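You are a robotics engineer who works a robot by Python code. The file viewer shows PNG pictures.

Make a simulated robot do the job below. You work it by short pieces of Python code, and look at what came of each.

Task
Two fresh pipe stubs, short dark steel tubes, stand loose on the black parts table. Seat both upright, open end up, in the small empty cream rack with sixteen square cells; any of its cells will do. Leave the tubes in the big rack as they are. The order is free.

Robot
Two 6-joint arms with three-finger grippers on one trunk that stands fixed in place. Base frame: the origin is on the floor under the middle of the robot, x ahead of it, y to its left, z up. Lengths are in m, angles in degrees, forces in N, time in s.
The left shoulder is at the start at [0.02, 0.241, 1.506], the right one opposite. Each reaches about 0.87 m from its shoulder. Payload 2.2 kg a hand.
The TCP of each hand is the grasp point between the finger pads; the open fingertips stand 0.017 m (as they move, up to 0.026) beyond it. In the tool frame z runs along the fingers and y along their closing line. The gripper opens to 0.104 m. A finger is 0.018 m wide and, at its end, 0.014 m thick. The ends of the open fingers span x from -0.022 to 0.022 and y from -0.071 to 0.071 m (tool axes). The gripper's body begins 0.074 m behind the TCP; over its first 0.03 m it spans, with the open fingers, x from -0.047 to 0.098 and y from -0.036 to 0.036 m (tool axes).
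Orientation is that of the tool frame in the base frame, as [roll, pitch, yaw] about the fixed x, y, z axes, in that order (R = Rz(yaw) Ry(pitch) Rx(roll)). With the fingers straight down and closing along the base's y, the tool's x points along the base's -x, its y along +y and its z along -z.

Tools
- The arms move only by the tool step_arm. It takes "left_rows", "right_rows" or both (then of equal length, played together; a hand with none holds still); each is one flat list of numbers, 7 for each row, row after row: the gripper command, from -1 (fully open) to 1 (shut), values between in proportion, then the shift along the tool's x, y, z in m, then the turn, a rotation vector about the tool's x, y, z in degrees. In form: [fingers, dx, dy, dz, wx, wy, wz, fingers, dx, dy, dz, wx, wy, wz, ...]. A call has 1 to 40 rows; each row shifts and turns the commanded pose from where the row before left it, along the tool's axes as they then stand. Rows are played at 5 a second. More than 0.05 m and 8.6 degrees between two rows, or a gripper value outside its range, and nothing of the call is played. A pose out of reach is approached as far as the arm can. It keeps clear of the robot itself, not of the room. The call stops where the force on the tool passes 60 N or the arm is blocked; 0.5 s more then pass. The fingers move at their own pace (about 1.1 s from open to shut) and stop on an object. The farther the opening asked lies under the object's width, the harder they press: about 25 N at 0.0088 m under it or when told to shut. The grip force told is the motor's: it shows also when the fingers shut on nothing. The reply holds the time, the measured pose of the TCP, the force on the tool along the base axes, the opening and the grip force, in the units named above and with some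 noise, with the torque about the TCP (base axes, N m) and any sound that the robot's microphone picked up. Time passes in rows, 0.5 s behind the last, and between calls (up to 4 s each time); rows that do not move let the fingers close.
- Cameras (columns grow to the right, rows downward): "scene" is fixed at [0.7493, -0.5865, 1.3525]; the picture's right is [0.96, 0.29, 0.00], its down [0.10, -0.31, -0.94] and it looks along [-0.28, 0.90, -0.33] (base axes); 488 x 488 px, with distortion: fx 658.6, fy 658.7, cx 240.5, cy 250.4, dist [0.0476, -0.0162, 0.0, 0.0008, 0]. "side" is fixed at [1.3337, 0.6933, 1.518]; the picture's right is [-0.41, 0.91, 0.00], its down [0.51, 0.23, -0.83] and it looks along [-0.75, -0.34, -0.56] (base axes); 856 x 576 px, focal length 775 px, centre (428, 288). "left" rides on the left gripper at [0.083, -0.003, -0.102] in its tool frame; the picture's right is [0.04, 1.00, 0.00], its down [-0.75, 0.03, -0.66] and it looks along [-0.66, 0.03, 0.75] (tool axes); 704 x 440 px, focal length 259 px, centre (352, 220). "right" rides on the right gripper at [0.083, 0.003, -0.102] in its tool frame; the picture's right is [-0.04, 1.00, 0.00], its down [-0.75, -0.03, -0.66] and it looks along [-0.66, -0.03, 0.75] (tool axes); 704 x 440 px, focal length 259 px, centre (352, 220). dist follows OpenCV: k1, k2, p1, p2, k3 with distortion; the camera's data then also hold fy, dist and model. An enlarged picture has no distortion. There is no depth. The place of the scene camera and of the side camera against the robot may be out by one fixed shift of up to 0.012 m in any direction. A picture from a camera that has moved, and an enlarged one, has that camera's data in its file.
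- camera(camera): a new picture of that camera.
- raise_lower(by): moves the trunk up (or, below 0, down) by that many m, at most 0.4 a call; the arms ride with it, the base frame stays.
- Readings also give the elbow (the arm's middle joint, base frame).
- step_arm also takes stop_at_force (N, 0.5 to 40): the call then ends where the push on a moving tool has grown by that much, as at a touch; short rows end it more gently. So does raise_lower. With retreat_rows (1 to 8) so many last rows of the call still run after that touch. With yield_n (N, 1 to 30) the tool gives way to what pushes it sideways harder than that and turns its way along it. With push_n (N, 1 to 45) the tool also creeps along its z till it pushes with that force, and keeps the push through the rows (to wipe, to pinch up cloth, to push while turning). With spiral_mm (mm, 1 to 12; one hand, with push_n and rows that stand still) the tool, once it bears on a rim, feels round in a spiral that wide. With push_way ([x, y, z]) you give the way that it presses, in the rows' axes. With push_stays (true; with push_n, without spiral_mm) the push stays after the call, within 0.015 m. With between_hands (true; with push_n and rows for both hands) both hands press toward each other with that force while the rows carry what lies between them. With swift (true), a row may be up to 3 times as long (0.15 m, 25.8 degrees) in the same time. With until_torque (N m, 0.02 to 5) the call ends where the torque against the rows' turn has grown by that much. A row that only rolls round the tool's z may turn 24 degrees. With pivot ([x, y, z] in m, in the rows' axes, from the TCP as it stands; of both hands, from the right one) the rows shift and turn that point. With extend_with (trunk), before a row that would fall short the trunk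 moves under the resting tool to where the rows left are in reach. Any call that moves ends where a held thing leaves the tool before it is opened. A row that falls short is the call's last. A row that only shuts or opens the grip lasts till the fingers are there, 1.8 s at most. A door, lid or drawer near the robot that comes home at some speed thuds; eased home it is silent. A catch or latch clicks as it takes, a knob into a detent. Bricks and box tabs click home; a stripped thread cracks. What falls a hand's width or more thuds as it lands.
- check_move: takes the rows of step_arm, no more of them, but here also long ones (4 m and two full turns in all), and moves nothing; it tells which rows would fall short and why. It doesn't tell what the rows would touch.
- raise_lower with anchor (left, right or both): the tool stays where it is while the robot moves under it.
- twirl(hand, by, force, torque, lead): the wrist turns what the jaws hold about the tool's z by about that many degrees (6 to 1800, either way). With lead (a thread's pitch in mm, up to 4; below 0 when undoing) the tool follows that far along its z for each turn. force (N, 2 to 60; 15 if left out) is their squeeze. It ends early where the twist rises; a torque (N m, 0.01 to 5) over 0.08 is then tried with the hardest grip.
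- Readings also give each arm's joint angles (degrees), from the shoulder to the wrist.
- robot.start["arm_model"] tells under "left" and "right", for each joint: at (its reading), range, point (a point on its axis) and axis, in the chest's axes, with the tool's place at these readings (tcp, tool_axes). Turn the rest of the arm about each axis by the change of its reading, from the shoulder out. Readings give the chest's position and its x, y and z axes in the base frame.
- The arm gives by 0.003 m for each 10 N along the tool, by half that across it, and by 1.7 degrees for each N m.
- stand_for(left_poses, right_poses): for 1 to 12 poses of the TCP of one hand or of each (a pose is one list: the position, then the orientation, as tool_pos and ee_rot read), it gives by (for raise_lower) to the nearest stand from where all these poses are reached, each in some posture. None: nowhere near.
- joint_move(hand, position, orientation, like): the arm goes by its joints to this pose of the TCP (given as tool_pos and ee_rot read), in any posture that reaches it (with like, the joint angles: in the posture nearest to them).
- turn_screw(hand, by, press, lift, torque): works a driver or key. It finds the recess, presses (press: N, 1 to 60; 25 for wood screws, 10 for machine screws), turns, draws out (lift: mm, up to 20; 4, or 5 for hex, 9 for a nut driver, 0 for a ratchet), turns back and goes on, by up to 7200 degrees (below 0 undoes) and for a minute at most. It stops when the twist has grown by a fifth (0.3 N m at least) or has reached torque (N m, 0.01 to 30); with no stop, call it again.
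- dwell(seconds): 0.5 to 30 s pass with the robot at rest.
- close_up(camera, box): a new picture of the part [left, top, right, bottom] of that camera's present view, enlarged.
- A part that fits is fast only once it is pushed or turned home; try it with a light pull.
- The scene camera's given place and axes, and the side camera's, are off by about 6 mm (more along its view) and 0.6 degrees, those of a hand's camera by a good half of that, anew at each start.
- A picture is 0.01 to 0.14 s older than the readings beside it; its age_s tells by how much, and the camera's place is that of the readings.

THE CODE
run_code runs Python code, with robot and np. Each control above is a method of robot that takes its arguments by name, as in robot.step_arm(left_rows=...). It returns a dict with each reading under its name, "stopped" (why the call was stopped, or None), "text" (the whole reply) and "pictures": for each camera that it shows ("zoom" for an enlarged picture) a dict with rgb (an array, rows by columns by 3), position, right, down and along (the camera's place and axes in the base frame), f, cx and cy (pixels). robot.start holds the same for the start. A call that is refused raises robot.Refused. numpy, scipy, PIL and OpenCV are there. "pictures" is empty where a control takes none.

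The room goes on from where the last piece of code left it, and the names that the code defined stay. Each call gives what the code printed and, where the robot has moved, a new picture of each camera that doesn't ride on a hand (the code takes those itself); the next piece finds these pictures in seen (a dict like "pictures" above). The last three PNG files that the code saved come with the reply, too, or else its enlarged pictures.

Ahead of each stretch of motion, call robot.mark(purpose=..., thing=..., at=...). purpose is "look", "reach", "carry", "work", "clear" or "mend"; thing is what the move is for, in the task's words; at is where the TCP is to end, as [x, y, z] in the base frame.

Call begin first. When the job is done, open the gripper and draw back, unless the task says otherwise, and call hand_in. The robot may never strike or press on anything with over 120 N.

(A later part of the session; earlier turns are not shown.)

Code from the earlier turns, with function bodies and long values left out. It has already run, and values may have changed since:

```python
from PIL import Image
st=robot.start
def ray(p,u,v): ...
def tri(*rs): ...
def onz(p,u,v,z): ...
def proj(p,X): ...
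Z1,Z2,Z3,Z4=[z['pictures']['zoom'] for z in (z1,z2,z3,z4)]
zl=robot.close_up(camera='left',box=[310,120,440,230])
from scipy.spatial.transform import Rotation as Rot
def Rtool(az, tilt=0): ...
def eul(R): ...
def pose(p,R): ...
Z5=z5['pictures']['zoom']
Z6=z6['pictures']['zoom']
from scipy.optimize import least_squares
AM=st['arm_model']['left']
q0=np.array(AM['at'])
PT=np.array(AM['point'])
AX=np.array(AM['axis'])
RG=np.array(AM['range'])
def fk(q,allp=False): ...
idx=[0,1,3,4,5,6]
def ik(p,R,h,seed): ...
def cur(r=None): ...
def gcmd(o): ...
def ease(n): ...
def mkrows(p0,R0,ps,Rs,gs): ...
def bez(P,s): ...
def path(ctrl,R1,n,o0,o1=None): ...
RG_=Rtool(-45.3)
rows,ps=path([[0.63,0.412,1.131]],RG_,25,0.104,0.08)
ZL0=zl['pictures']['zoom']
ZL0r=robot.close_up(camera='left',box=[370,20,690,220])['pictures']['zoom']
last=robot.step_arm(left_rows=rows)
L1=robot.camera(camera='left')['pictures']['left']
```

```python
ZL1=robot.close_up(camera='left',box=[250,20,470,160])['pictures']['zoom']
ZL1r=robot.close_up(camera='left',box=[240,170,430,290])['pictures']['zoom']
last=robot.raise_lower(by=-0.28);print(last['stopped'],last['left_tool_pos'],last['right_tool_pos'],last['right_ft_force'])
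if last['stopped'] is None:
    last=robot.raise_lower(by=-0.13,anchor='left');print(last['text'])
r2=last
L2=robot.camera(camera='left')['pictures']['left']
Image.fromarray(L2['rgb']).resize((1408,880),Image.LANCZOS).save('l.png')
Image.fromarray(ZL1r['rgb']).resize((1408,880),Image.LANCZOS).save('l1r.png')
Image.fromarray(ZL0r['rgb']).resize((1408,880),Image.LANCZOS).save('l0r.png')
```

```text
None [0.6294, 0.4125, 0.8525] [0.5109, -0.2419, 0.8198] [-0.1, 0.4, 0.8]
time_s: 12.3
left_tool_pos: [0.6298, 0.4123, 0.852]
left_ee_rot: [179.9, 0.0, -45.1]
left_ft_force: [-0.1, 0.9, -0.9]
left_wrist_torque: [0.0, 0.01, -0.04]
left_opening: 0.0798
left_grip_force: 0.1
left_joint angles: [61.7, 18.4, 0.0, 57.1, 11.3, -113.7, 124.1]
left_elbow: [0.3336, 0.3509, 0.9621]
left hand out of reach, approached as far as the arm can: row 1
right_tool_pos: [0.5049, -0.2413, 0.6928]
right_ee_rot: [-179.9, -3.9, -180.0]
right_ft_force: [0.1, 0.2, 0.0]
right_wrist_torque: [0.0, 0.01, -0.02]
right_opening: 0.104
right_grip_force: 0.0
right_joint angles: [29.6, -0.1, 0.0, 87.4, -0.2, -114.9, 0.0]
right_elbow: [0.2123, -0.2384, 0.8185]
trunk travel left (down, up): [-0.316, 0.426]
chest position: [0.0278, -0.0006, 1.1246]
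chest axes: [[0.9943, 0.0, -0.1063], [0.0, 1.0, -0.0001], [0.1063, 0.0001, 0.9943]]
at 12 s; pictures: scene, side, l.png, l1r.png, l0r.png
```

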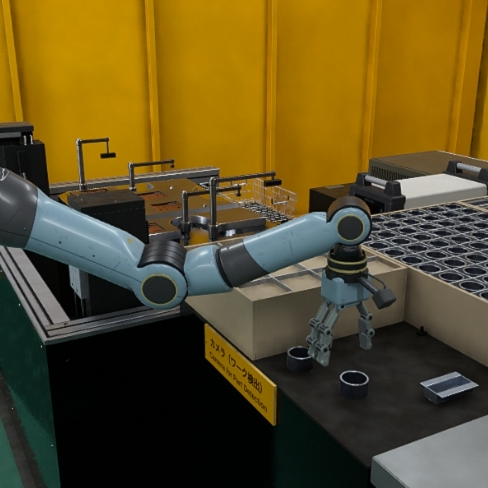

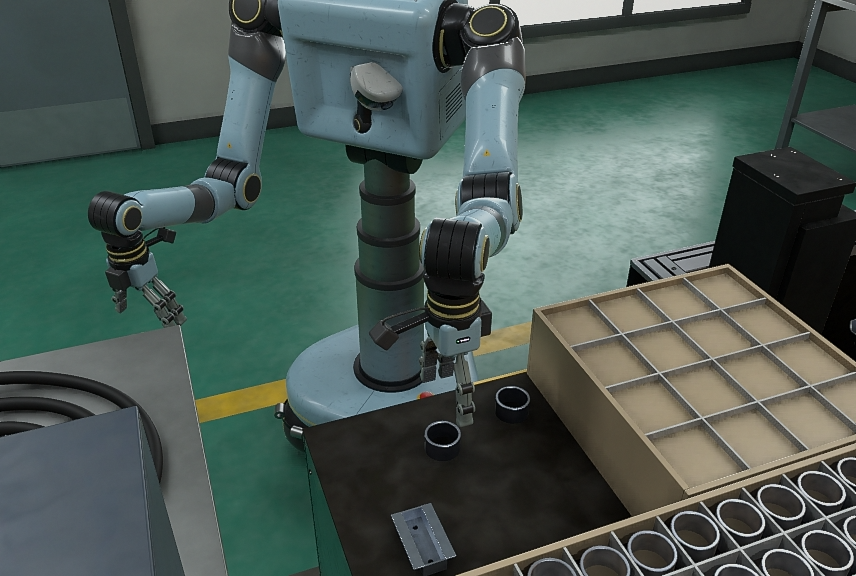

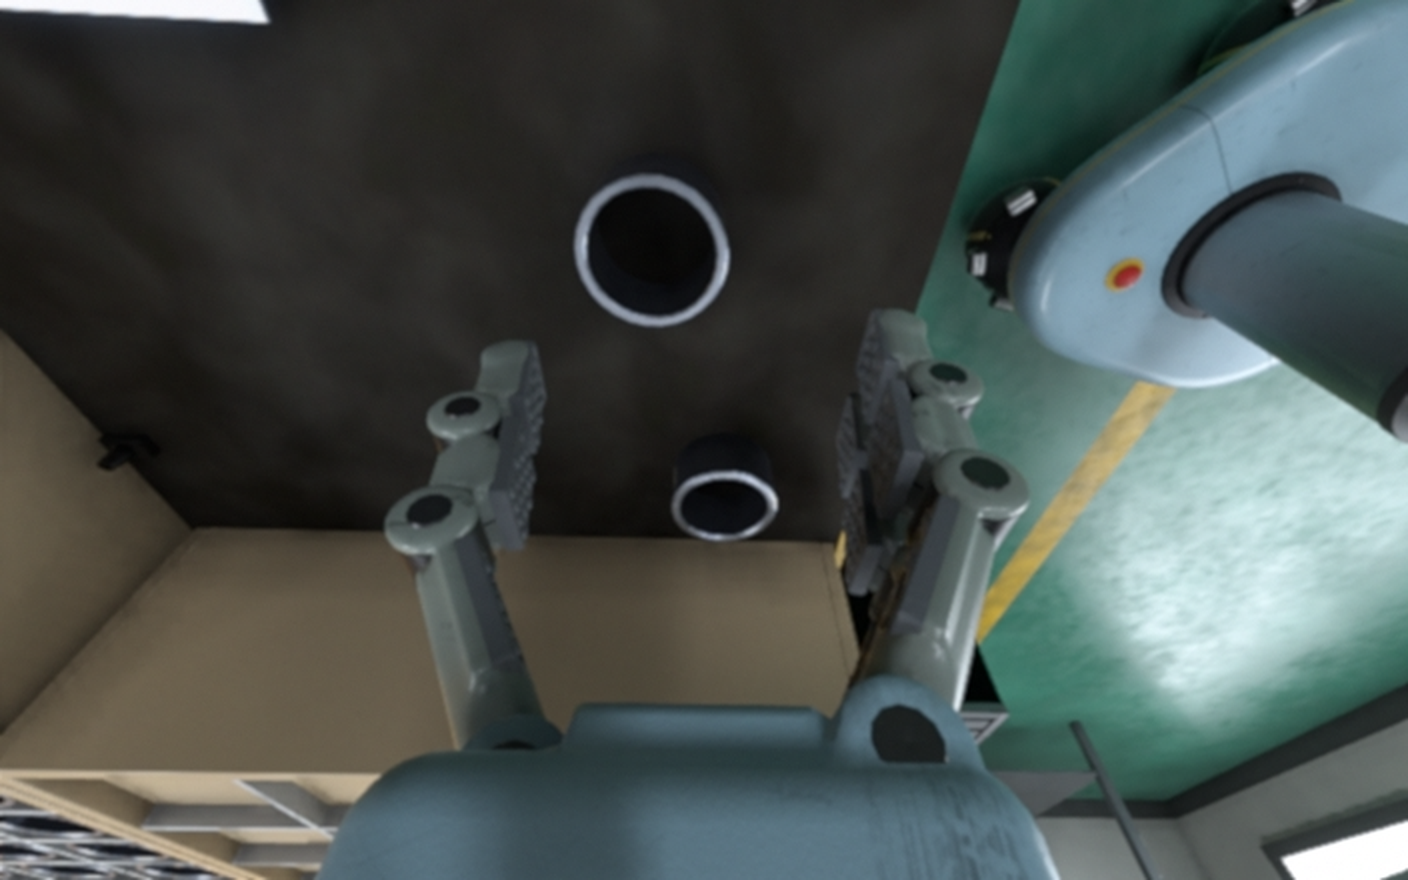

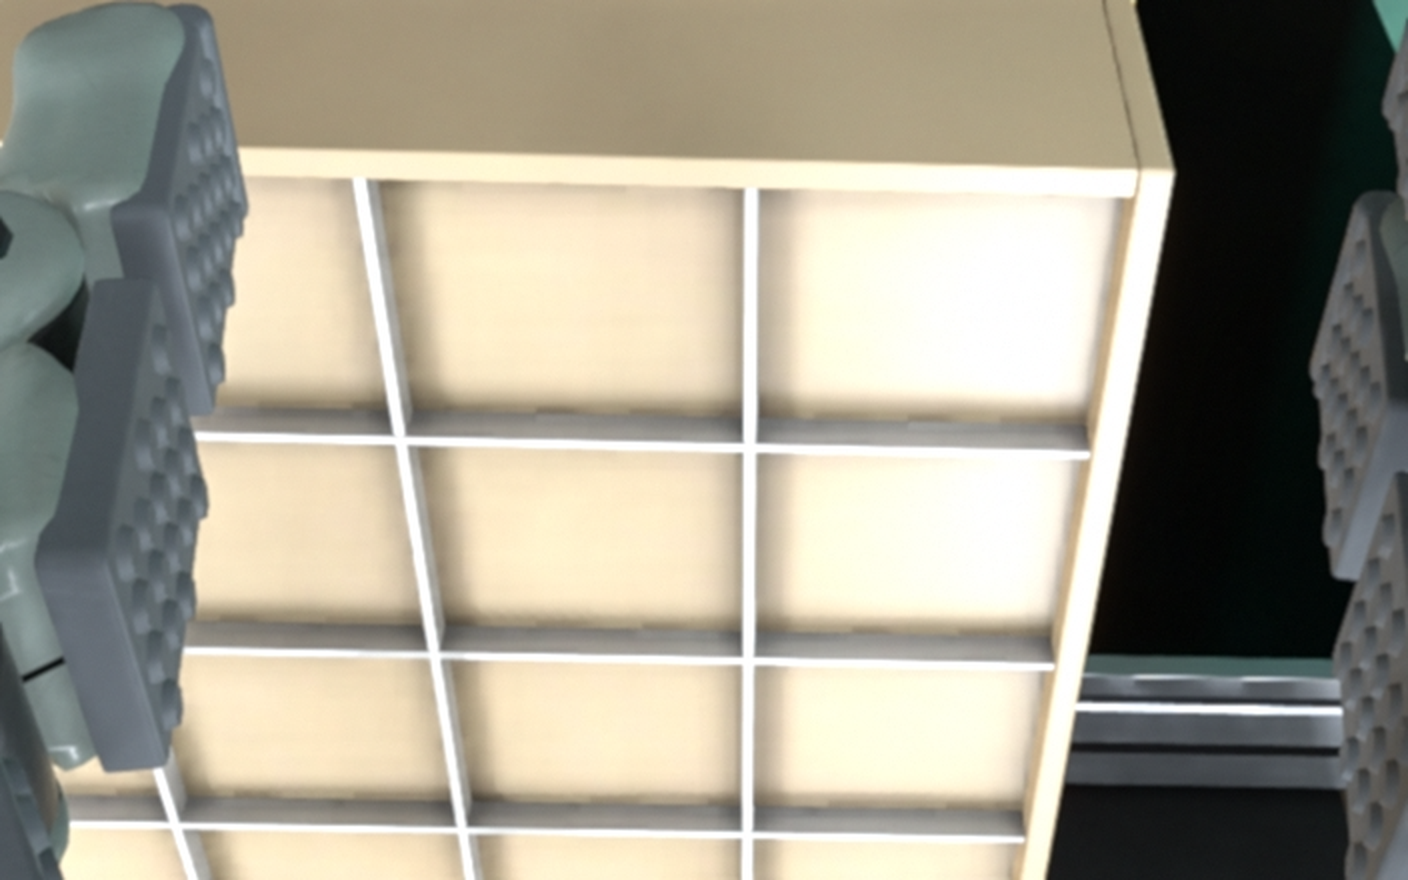

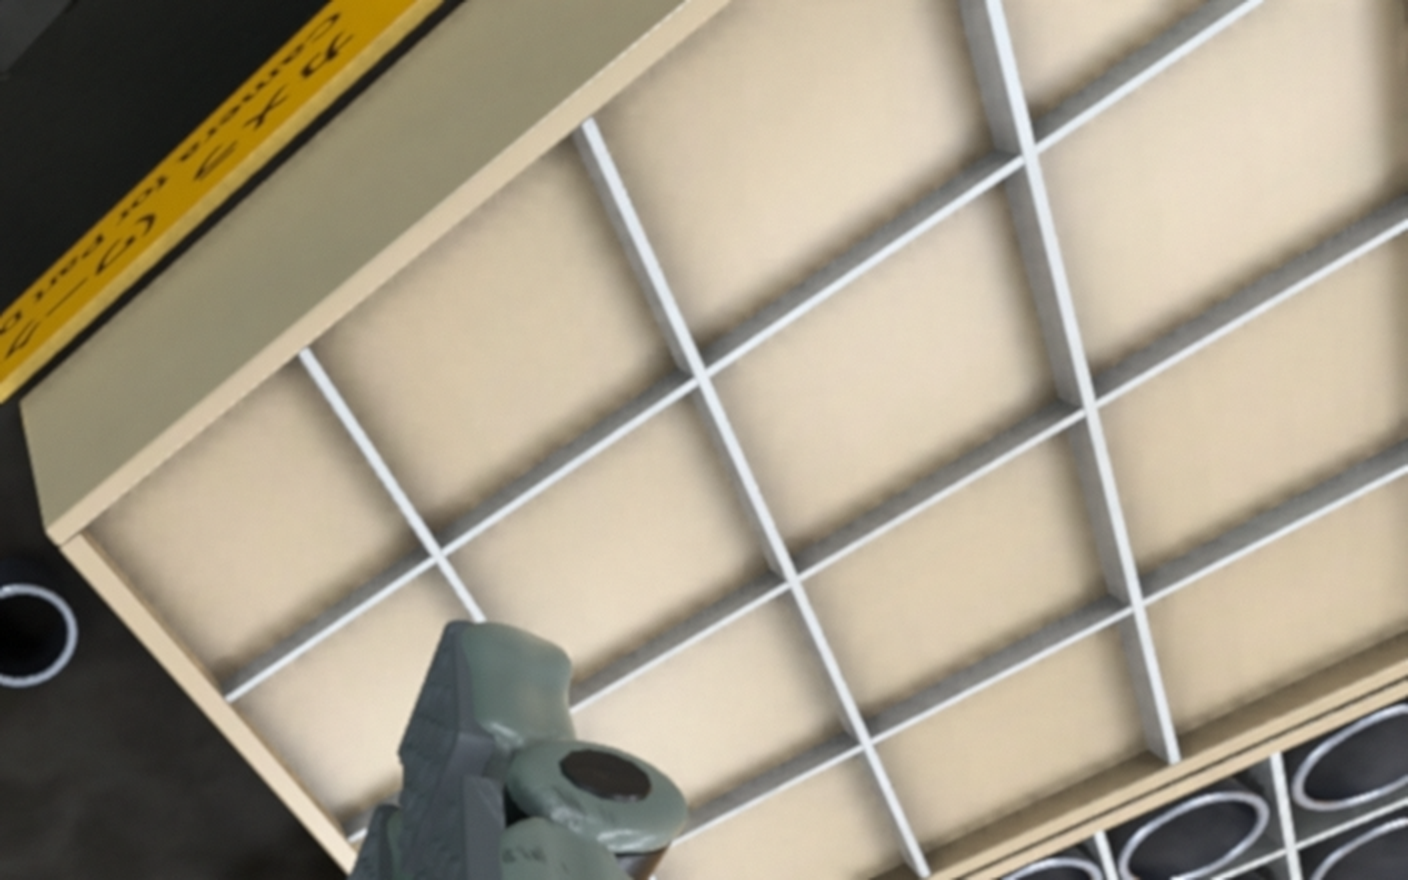

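```python
from scipy.ndimage import map_coordinates
ZL2=robot.close_up(camera='left',box=[180,70,520,282])['pictures']['zoom']
def rimpts(p,c,it=3):
    g=p['rgb'].astype(float).mean(2);c=np.array(c,float)
    for k in range(it):
        rr=np.linspace(0.008,0.034,160) if k==0 else np.linspace(0.016,0.029,130)
        P=[];uv=[]
        for a in np.radians(np.arange(0,360,10)):
            X=c+rr[:,None]*[np.cos(a),np.sin(a),0]
            U=np.array([proj(p,x) for x in X])
            v=map_coordinates(g,[U[:,1]-.5,U[:,0]-.5],order=1)
            w=(v>(v.max()+np.percentile(v,20))/2).astype(float)
            x=(X*w[:,None]).sum(0)/w.sum();P.append(x);uv.append(proj(p,x))
        P=np.array(P)
        s=least_squares(lambda t:np.linalg.norm(P[:,:2]-t[:2],axis=1)-t[2],[c[0],c[1],0.022],loss='soft_l1',f_scale=0.0005)
        c[:2]=s.x[:2]
    return np.array(uv),s.x,np.abs(s.fun).max()
C0={'A':[0.543,0.470,0.783],'B':[0.649,0.408,0.783]}
rim=[]
for nm,p,cam in [('side',Z1,0),('scene',Z2,1),('L0',ZL0,2),('L1',ZL1,2),('L2',ZL2,2)]:
    for k in 'AB':
        uv,x,e=rimpts(p,C0[k]);print(nm,k,x,round(e,4));rim.append((p,cam,k,uv))
h=lambda a,b:(a/2,b/2)
pts={'corner':[(Z5,0,(19,114)),(Z6,1,h(299,613)),(ZL0r,2,h(46,530)),(ZL1r,2,h(1173,170))],
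'x11':[(Z5,0,(549,262)),(Z6,1,h(510,347)),(ZL0r,2,h(439,555)),(ZL1r,2,h(750,448))],
'x21':[(Z5,0,(772,497)),(Z6,1,h(911,265)),(ZL1r,2,h(401,440))],
'x12':[(Z6,1,h(292,208)),(ZL0r,2,h(702,376)),(ZL1r,2,h(749,661))],
'x22':[(Z3,0,(550,231)),(Z6,1,h(680,136)),(ZL0r,2,h(792,580)),(ZL1r,2,h(434,655))],
'x13':[(Z3,0,(568,126)),(Z6,1,h(97,84)),(ZL0r,2,h(1029,155)),(ZL1r,2,h(747,835))],
'x10':[(Z5,0,(243,339)),(Z6,1,h(740,493)),(ZL0r,2,h(228,698)),(ZL1r,2,h(751,187))],
'x01':[(Z5,0,(357,59)),(Z6,1,h(98,429)),(ZL0r,2,h(303,351)),(ZL1r,2,h(1090,455))],
'x33':[(Z3,0,(758,288)),(Z4,1,h(514,296)),(ZL0r,2,h(1137,604))],
'bot':[(Z3,0,(155,262)),(Z4,1,h(327,762)),(ZL0r,2,h(20,402))]}
names=list(pts)
def adj(p,e):
    M=np.column_stack([p['right'],p['down'],p['along']]);M2=M@Rot.from_rotvec(e[3:]).as_matrix()
    q=dict(p);q['position']=p['position']+M@e[:3];q['right'],q['down'],q['along']=M2.T;return q
def res(x):
    E=x[:18].reshape(3,6);S={'A':x[18:20],'B':x[20:22]};zs,r=x[22:24];X=x[24:].reshape(-1,3)
    o=[E[0]/[.004,.004,.006,.007,.007,.007],E[1]/[.004,.004,.006,.007,.007,.007],E[2]/[.002,.002,.003,.004,.004,.004]]
    for p,cam,k,uv in rim:
        q=adj(p,E[cam]);P=np.array([onz(q,*u,zs) for u in uv[::3]])
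        o.append((np.linalg.norm(P[:,:2]-S[k],axis=1)-r)/(0.0008 if cam<2 or p is ZL2 else 0.0015))
    for n,Xi in zip(names,X):
        for p,cam,u in pts[n]:
            oo,d=ray(adj(p,E[cam]),*u);o.append(np.cross(Xi-oo,d)/0.0007)
    return np.concatenate(o)
x0=np.r_[np.zeros(18),0.543,0.47,0.649,0.408,0.783,0.0225,np.concatenate([tri(*[ray(p,*u) for p,c,u in pts[n]])[0] for n in names])]
s=least_squares(res,x0,x_scale=0.001);x=s.x;sd=np.sqrt(np.diag(np.linalg.inv(s.jac.T@s.jac)))
E=x[:18].reshape(3,6);print(E,'\nstubs',x[18:24],'sd',sd[18:24],'rms',np.sqrt((s.fun**2).mean()),np.abs(s.fun).max())
G=dict(zip(names,x[24:].reshape(-1,3)))
for n in G:print(n,G[n])
SA,SB,ZS=x[18:20],x[20:22],x[22]
Zs=robot.close_up(camera='side',box=[360,340,560,475])['pictures']['zoom'];Image.fromarray(Zs['rgb']).save('zs.png')
Zc=robot.close_up(camera='scene',box=[280,295,390,405])['pictures']['zoom'];Image.fromarray(Zc['rgb']).resize((976,976),Image.LANCZOS).save('zc.png')
```

```text
side A [0.5482 0.4696 0.0224] 0.0003
side B [0.6526 0.4081 0.0223] 0.0002
scene A [0.5378 0.472  0.0224] 0.0013
scene B [0.6431 0.4108 0.0225] 0.0003
L0 A [0.5484 0.4736 0.023 ] 0.0002
L0 B [0.6563 0.4102 0.023 ] 0.0003
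L1 A [0.5442 0.4766 0.023 ] 0.0003
L1 B [0.652  0.4132 0.023 ] 0.0002
L2 A [0.5411 0.4803 0.0235] 0.0006
L2 B [0.6521 0.415  0.0238] 0.0002
[[ 0.0012 -0.0041 -0.012   0.0001  0.0025 -0.0025]
 [ 0.0034 -0.0034 -0.0059  0.0004  0.0037  0.0042]
 [ 0.0026 -0.0012  0.0054  0.003  -0.002  -0.0002]] 
stubs [0.545  0.4742 0.6506 0.412  0.7858 0.0226] sd [0.0003 0.0003 0.0004 0.0005 0.0021 0.0001] rms 0.4048135794917871 2.0048619976005733
corner [0.4552 0.4674 0.8794]
x11 [0.4591 0.5962 0.8788]
x21 [0.5214 0.6581 0.8788]
x12 [0.4009 0.6546 0.8792]
x22 [0.4632 0.7167 0.8789]
x13 [0.3432 0.7131 0.8791]
x10 [0.5154 0.5395 0.8786]
x01 [0.3987 0.5355 0.8793]
x33 [0.4674 0.8362 0.879 ]
bot [0.4559 0.468  0.76  ]
at 12 s; pictures: zs.png, zc.png
```

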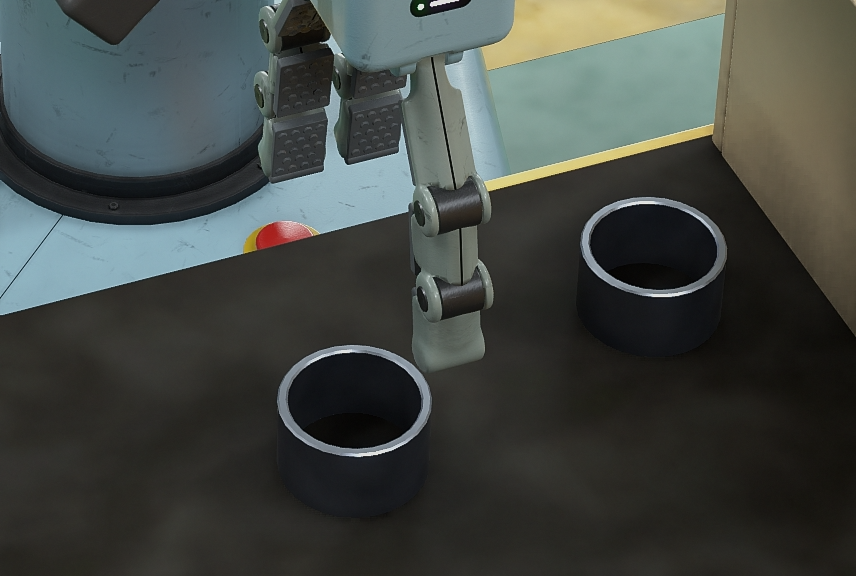

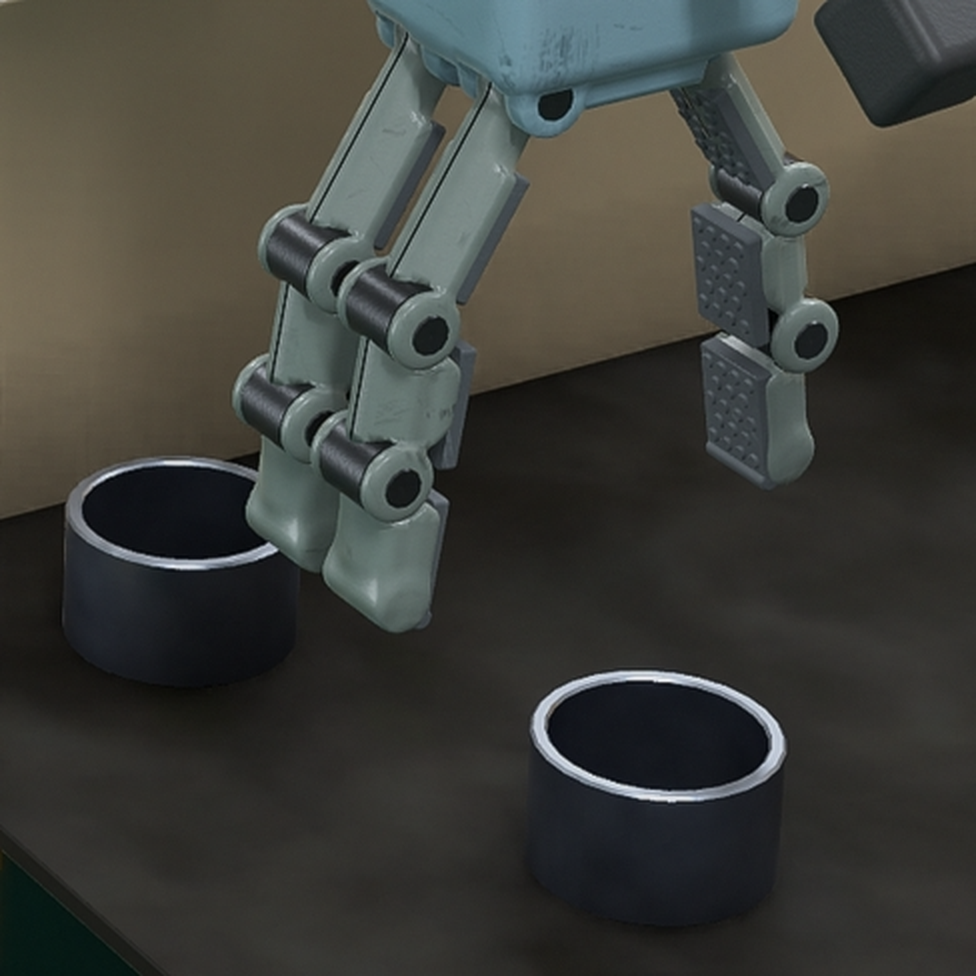

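```python
p0,R0=cur()
Zs_=adj(Zs,E[0]);Zc_=adj(Zc,E[1]);L2_=adj(L2,E[2])
X,e=tri(ray(Zs_,274,183),ray(Zc_,425/2,628/2));print(X,e,R0.T@(X-p0))
X,e=tri(ray(Zs_,274,183),ray(Zc_,425/2,628/2),ray(L2_,873/2,311/2));print(X,e,R0.T@(X-p0))
X,e=tri(ray(Zc_,768/2,490/2),ray(L2_,535/2,341/2));print(X,e,R0.T@(X-p0))
# knuckle pins
for a,b,c in [((422,299),(813,341),(461,406)),((420,214),(801,204),(429,510)),((260,96),(402,489),(946,373)),((431,335),(431,335),(986,473))][:3]:
    X,e=tri(ray(Zs_,*a),ray(Zc_,*h(*b)),ray(L2_,*h(*c)));print('pin',X,e,R0.T@(X-p0))
for zt in (0.019,0.022,0.025):
    print(zt,[proj(Zs_,p0+R0@[xx,0.04,zt]).round(1) for xx in (0.022,0.004,-0.004,-0.022)],[ (2*proj(Zc_,p0+R0@[xx,-0.04,zt])).round(1) for xx in (0.009,-0.009)])
# stub's foot
for zt in (0.756,0.758,0.760):
    a=np.radians(np.arange(360));print(zt,max(proj(Zs_,[SB[0]+0.0243*np.cos(t),SB[1]+0.0243*np.sin(t),zt])[1] for t in a),2*max(proj(Zc_,[SB[0]+0.0243*np.cos(t),SB[1]+0.0243*np.sin(t),zt])[1] for t in a))
```

```text
[0.6115 0.3663 0.8271] [0.0003, 0.0003] [0.0197 0.0454 0.025 ]
[0.6115 0.3664 0.8271] [0.0003, 0.0003, 0.0001] [0.0196 0.0453 0.025 ]
[0.6657 0.4372 0.8276] [0.0002, 0.0002] [ 0.0077 -0.0431  0.0243]
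pin [0.6722 0.4418 0.8584] [0.0002, 0.0004, 0.0004] [ 0.009  -0.0509 -0.0065]
pin [0.6686 0.439  0.8878] [0.0003, 0.0004, 0.0005] [ 0.0085 -0.0463 -0.0359]
pin [0.6074 0.3598 0.858 ] [0.0001, 0.0, 0.0001] [ 0.0214  0.0529 -0.0059]
0.019 [array([272.4, 181.7]), array([325.3, 168.6]), array([348.7, 162.8]), array([400.8, 149.9])] [array([759.6, 471.3]), array([701.4, 433.2])]
0.022 [array([272.4, 188.8]), array([325.2, 175.7]), array([348.5, 169.9]), array([400.6, 157. ])] [array([758.7, 485.3]), array([700.5, 447. ])]
0.025 [array([272.4, 195.9]), array([325.1, 182.8]), array([348.4, 177. ]), array([400.4, 164.1])] [array([757.7, 499.3]), array([699.6, 460.9])]
0.756 524.0847649680852 938.7335772438724
0.758 519.5923072715362 929.5240774600626
0.76 515.0900278852106 920.3036827292591
at 12 s; pictures: none, as the robot has not moved
```

```python
RG_=Rtool(-45.1)
ZG=0.7985
tB=[SB[0],SB[1],ZG]
rows,ps=path([[SB[0],SB[1],0.835],tB],RG_,8,0.08,0.074)
print(robot.check_move(left_rows=rows)['text'])
robot.mark(purpose='reach',thing='pipe stub (the one farther from the small rack)',at=[float(a) for a in tB])
rows+=[gcmd(0.036),0,0,0,0,0,0]
last=robot.step_arm(left_rows=rows);print(last['text'])
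r3=last
Zs=robot.close_up(camera='side',box=[370,380,520,480])['pictures']['zoom'];Image.fromarray(Zs['rgb']).save('zs.png')
Zc=robot.close_up(camera='scene',box=[305,320,400,415])['pictures']['zoom'];Image.fromarray(Zc['rgb']).resize((976,976),Image.LANCZOS).save('zc.png')
L3=robot.close_up(camera='left',box=[220,110,476,270])['pictures']['zoom'];Image.fromarray(L3['rgb']).save('l.png')
```

```text
every row is in reach
time_s: 15.0
left_tool_pos: [0.6501, 0.4114, 0.7984]
left_ee_rot: [179.9, -0.1, -45.1]
left_ft_force: [-0.3, -0.5, 1.4]
left_wrist_torque: [0.04, -0.03, -0.03]
left_opening: 0.0461
left_grip_force: 24.1
left_joint angles: [64.1, 16.7, 0.0, 43.0, 9.0, -102.0, 122.5]
left_elbow: [0.3442, 0.3429, 0.9751]
right_tool_pos: [0.5049, -0.2412, 0.6928]
right_ee_rot: [-179.9, -3.9, -180.0]
right_ft_force: [0.1, -0.3, -0.2]
right_wrist_torque: [0.01, -0.01, 0.0]
right_opening: 0.104
right_grip_force: 0.1
right_joint angles: [29.6, -0.1, 0.0, 87.4, -0.2, -114.9, 0.0]
right_elbow: [0.2123, -0.2384, 0.8185]
left joints allow a turn about the tool's z of: [290.0, -50.0]
trunk travel left (down, up): [-0.316, 0.426]
chest position: [0.0277, -0.0007, 1.1247]
chest axes: [[0.9943, 0.0, -0.1062], [0.0, 1.0, 0.0], [0.1062, 0.0, 0.9943]]
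at 15 s; pictures: scene, side, zs.png, zc.png, l.png
```

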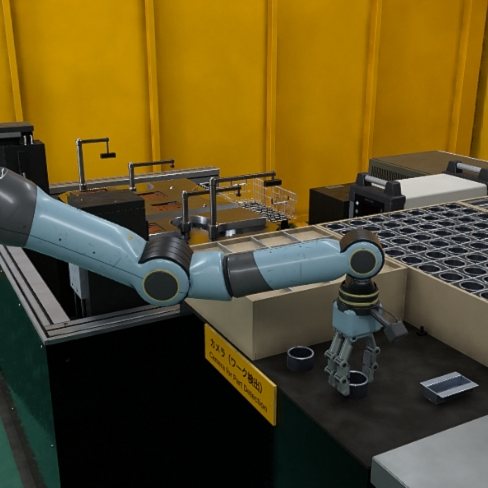

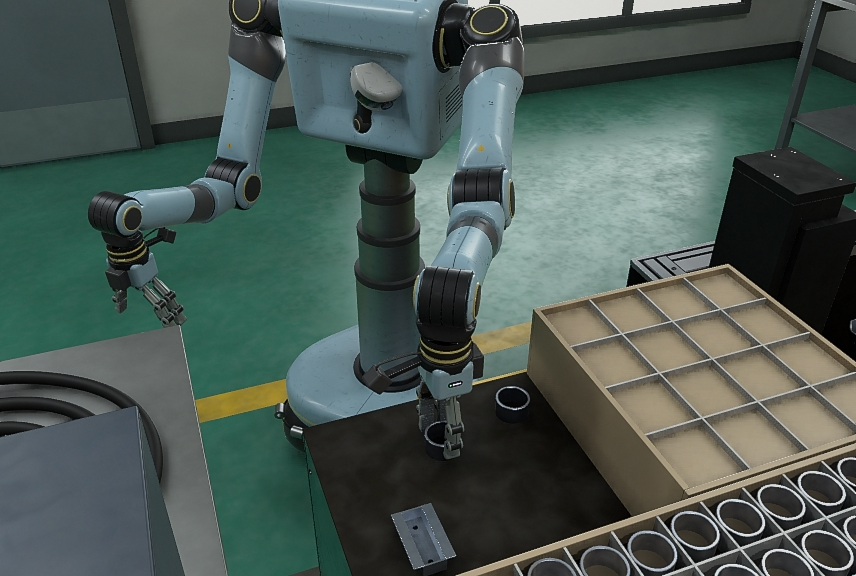

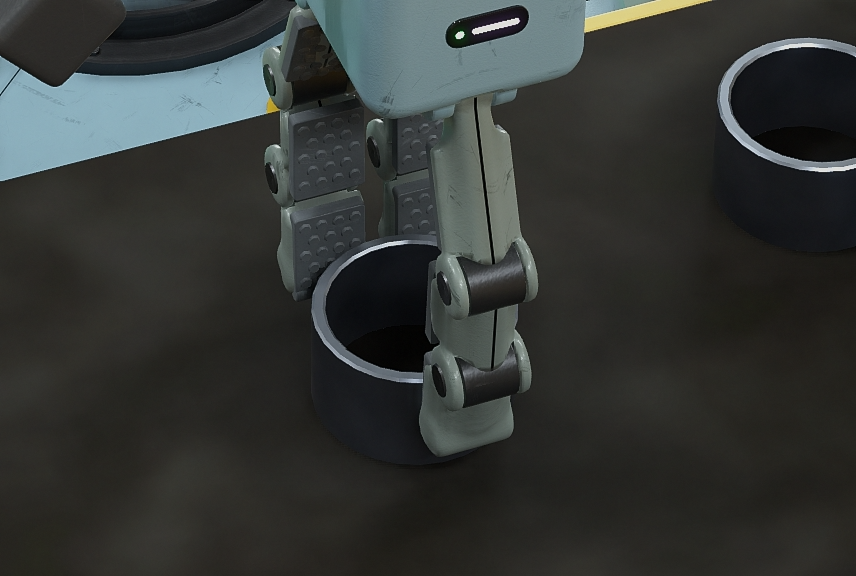

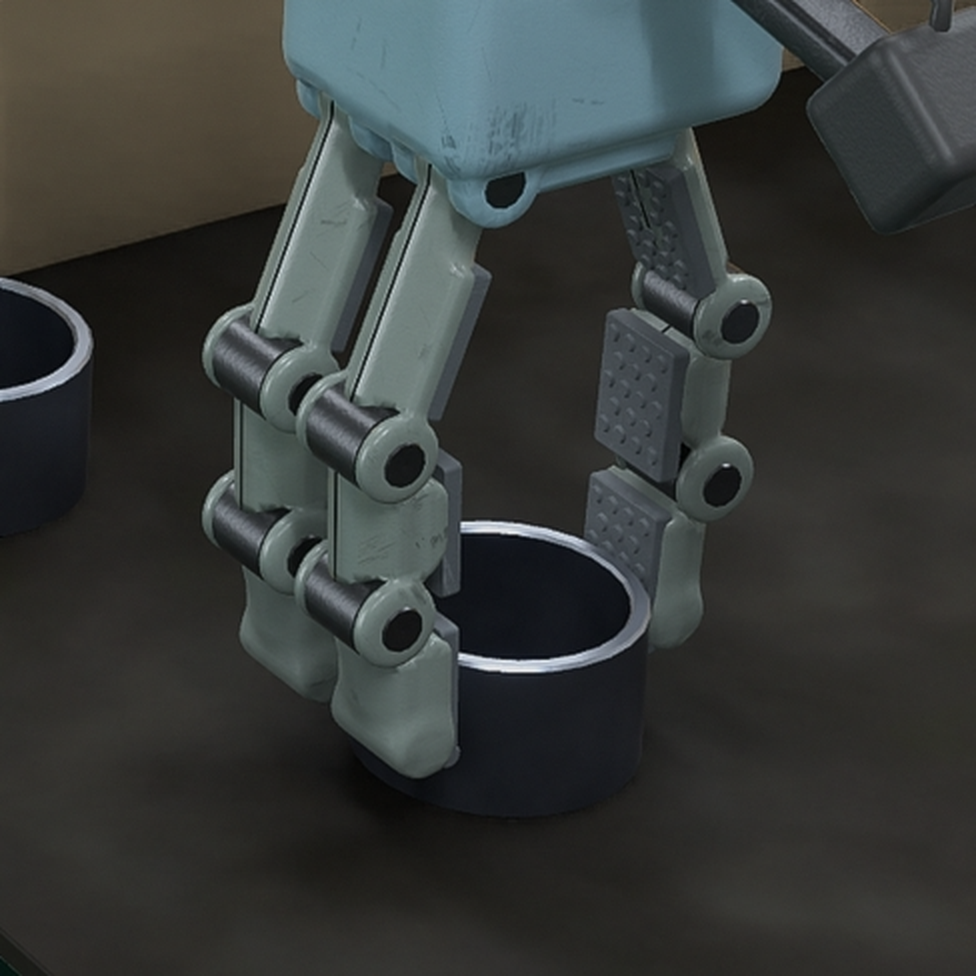

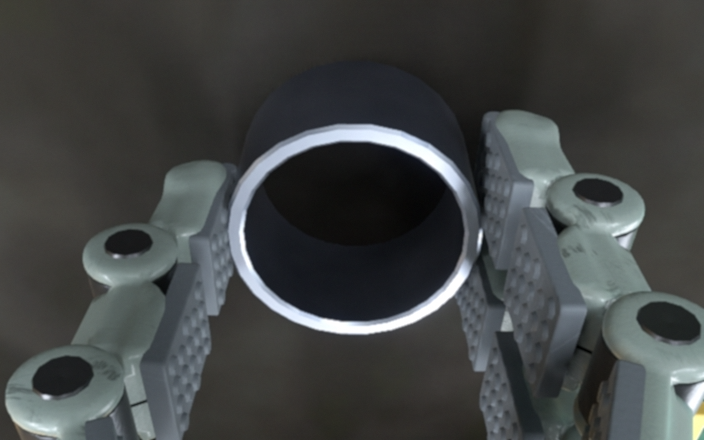

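```python
c10=np.array([0.5188,0.5984]);c00=np.array([0.457,0.5367])
robot.mark(purpose='carry',thing='pipe stub to a cell of the small cream rack',at=[0.5188,0.5984,0.908])
last=robot.raise_lower(by=0.14);print(last['text'])
p0,R0=cur()
if last['stopped'] is None and p0[2]>0.933 and last['left_opening']>0.043:
    rows,ps=path([[0.56,0.54,0.945],[*c10,0.955],[*c10,0.95],[*c10,0.919]],RG_,14,0.036)
    print(ps)
    ck=robot.check_move(left_rows=rows)['text'];print(ck)
    if ck.startswith('every row'):
        last=robot.step_arm(left_rows=rows);print(last['text'])
Zs=robot.close_up(camera='side',box=[530,290,710,410])['pictures']['zoom'];Image.fromarray(Zs['rgb']).save('zs.png')
L4=robot.camera(camera='left')['pictures']['left'];Image.fromarray(L4['rgb']).resize((1408,880),Image.LANCZOS).save('l.png')
```

```text
time_s: 17.3
left_tool_pos: [0.6497, 0.4107, 0.9359]
left_ee_rot: [-179.7, -0.1, -45.1]
left_ft_force: [0.1, 0.0, -0.6]
left_wrist_torque: [-0.01, 0.0, -0.01]
left_opening: 0.0462
left_grip_force: 25.2
left_joint angles: [66.1, 15.6, 0.0, 30.8, 6.8, -95.4, 121.4]
left_elbow: [0.3393, 0.3356, 1.1463]
right_tool_pos: [0.504, -0.241, 0.8314]
right_ee_rot: [-179.9, -4.0, -180.0]
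right_ft_force: [-0.2, -0.2, 0.8]
right_wrist_torque: [0.0, 0.0, -0.03]
right_opening: 0.104
right_grip_force: 0.0
right_joint angles: [28.4, 0.0, 0.0, 82.3, -0.2, -112.9, 0.0]
right_elbow: [0.2085, -0.2407, 0.9719]
trunk travel left (down, up): [-0.456, 0.286]
chest position: [0.0092, 0.0003, 1.2633]
chest axes: [[0.9994, 0.0, -0.0333], [0.0, 1.0, -0.0002], [0.0333, 0.0002, 0.9994]]
[[0.6476 0.4137 0.9361]
 [0.6418 0.422  0.9367]
 [0.6329 0.4348 0.9377]
 [0.6216 0.4512 0.939 ]
 [0.6083 0.4703 0.9405]
 [0.5938 0.4911 0.9423]
 [0.5787 0.5128 0.9442]
 [0.5635 0.5345 0.9461]
 [0.549  0.5554 0.9475]
 [0.5356 0.5744 0.9477]
 [0.5244 0.5905 0.9446]
 [0.5192 0.5979 0.9328]
 [0.5188 0.5984 0.9226]
 [0.5188 0.5984 0.919 ]]
every row is in reach
time_s: 20.6
left_tool_pos: [0.5199, 0.5996, 0.9203]
left_ee_rot: [-180.0, 0.0, -45.1]
left_ft_force: [0.4, 0.3, -1.2]
left_wrist_torque: [-0.03, 0.03, 0.01]
left_opening: 0.0462
left_grip_force: 24.9
left_joint angles: [46.4, 39.4, 0.0, 51.3, 27.5, -101.7, 111.0]
left_elbow: [0.235, 0.4585, 1.0954]
right_tool_pos: [0.503, -0.2413, 0.8331]
right_ee_rot: [-179.9, -3.9, -180.0]
right_ft_force: [-0.3, -0.6, -0.6]
right_wrist_torque: [0.0, 0.02, 0.01]
right_opening: 0.104
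right_grip_force: 0.0
right_joint angles: [28.4, -0.1, 0.0, 82.4, -0.2, -112.9, 0.0]
right_elbow: [0.2085, -0.2407, 0.9719]
left joints allow a turn about the tool's z of: [280.0, -60.0]
trunk travel left (down, up): [-0.456, 0.286]
chest position: [0.0088, 0.0003, 1.2634]
chest axes: [[0.9995, 0.0, -0.0329], [0.0, 1.0, -0.0002], [0.0329, 0.0002, 0.9995]]
at 21 s; pictures: scene, side, zs.png, l.png
```

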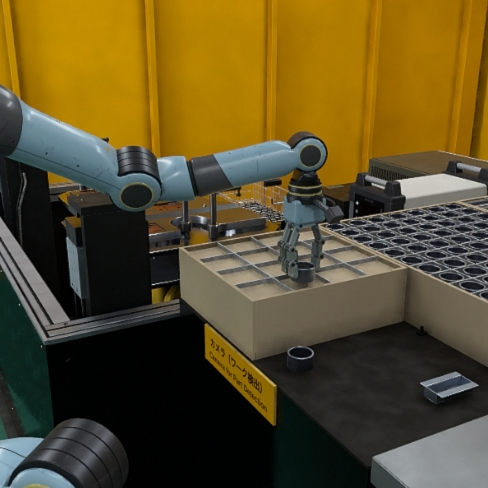

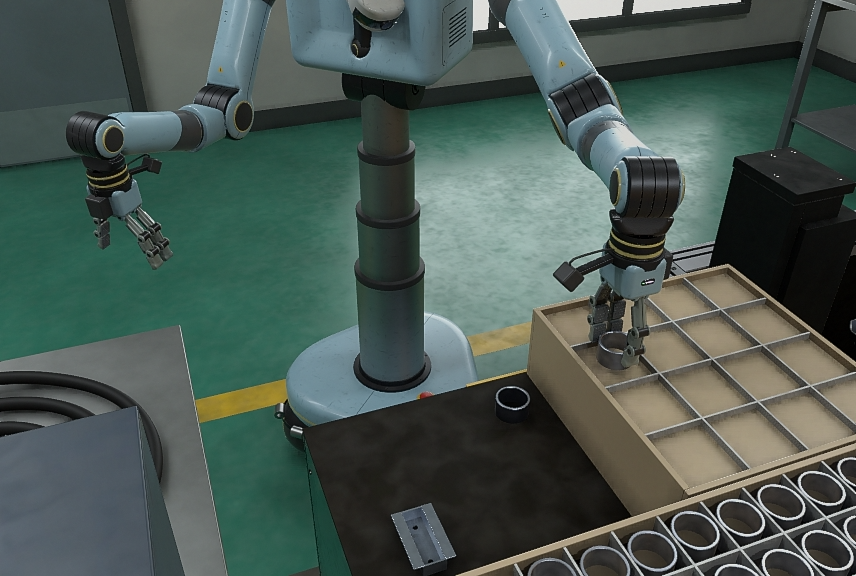

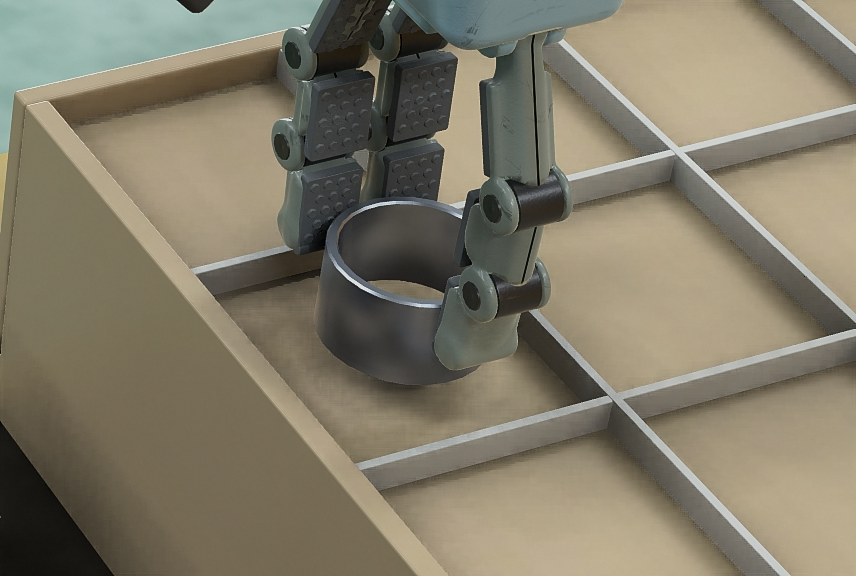

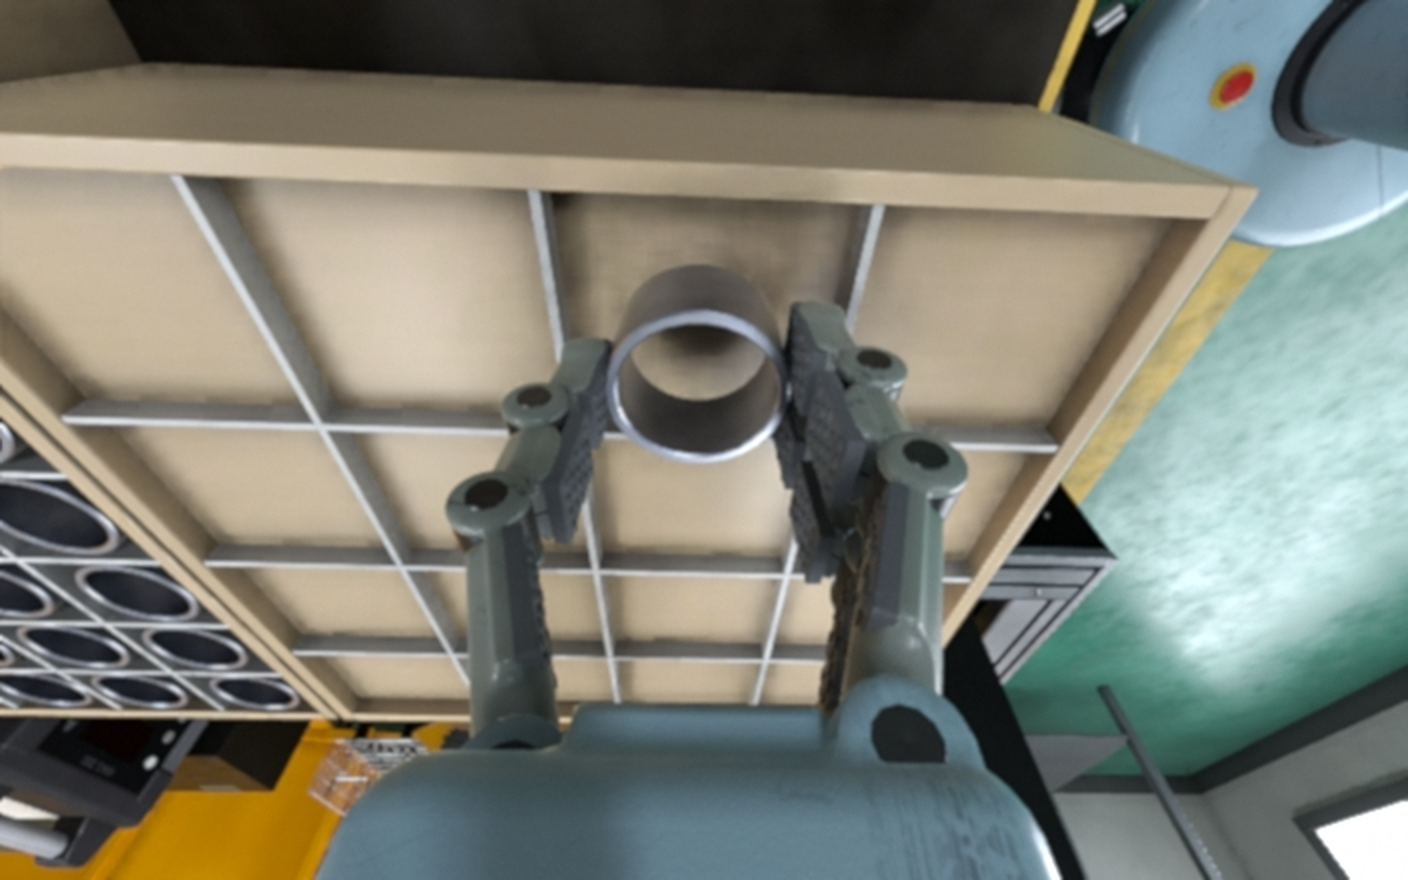

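```python
p0,R0=cur()
n=7
tg=np.array([*c10,0.9045])
rows=mkrows(p0,R0,[p0+(tg-p0)*a for a in (0.24,0.46,0.62,0.74,0.84,0.92,1.0)],[R0]*n,[gcmd(0.036)]*n)
last=robot.step_arm(left_rows=rows,stop_at_force=3);print(last['text'])
Zs=robot.close_up(camera='side',box=[545,305,695,405])['pictures']['zoom'];Image.fromarray(Zs['rgb']).save('zs.png')
Zc=robot.close_up(camera='scene',box=[255,225,345,315])['pictures']['zoom'];Image.fromarray(Zc['rgb']).resize((976,976),Image.LANCZOS).save('zc.png')
```

```text
time_s: 22.6
left_tool_pos: [0.5191, 0.598, 0.9097]
left_ee_rot: [-180.0, 0.0, -45.1]
left_ft_force: [0.5, 0.6, 0.0]
left_wrist_torque: [0.03, 0.03, 0.01]
left_opening: 0.0462
left_grip_force: 25.4
left_joint angles: [45.9, 38.9, 0.0, 50.2, 27.3, -100.1, 110.8]
left_elbow: [0.2354, 0.4561, 1.0942]
right_tool_pos: [0.5029, -0.2414, 0.8332]
right_ee_rot: [-179.9, -3.9, -180.0]
right_ft_force: [0.1, 0.2, 0.5]
right_wrist_torque: [0.03, 0.0, 0.02]
right_opening: 0.104
right_grip_force: 0.0
right_joint angles: [28.4, 0.0, 0.0, 82.4, -0.2, -112.9, 0.0]
right_elbow: [0.2085, -0.2407, 0.9719]
left joints allow a turn about the tool's z of: [280.0, -60.0]
trunk travel left (down, up): [-0.456, 0.285]
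chest position: [0.0087, 0.0002, 1.2634]
chest axes: [[0.9995, 0.0, -0.0328], [0.0, 1.0, -0.0002], [0.0328, 0.0002, 0.9995]]
stopped in row 7 (left hand): the force on the tool changed by as much as was asked; the commanded pose now lies on the row's line, as far along as the tool got
at 23 s; pictures: scene, side, zs.png, zc.png
```

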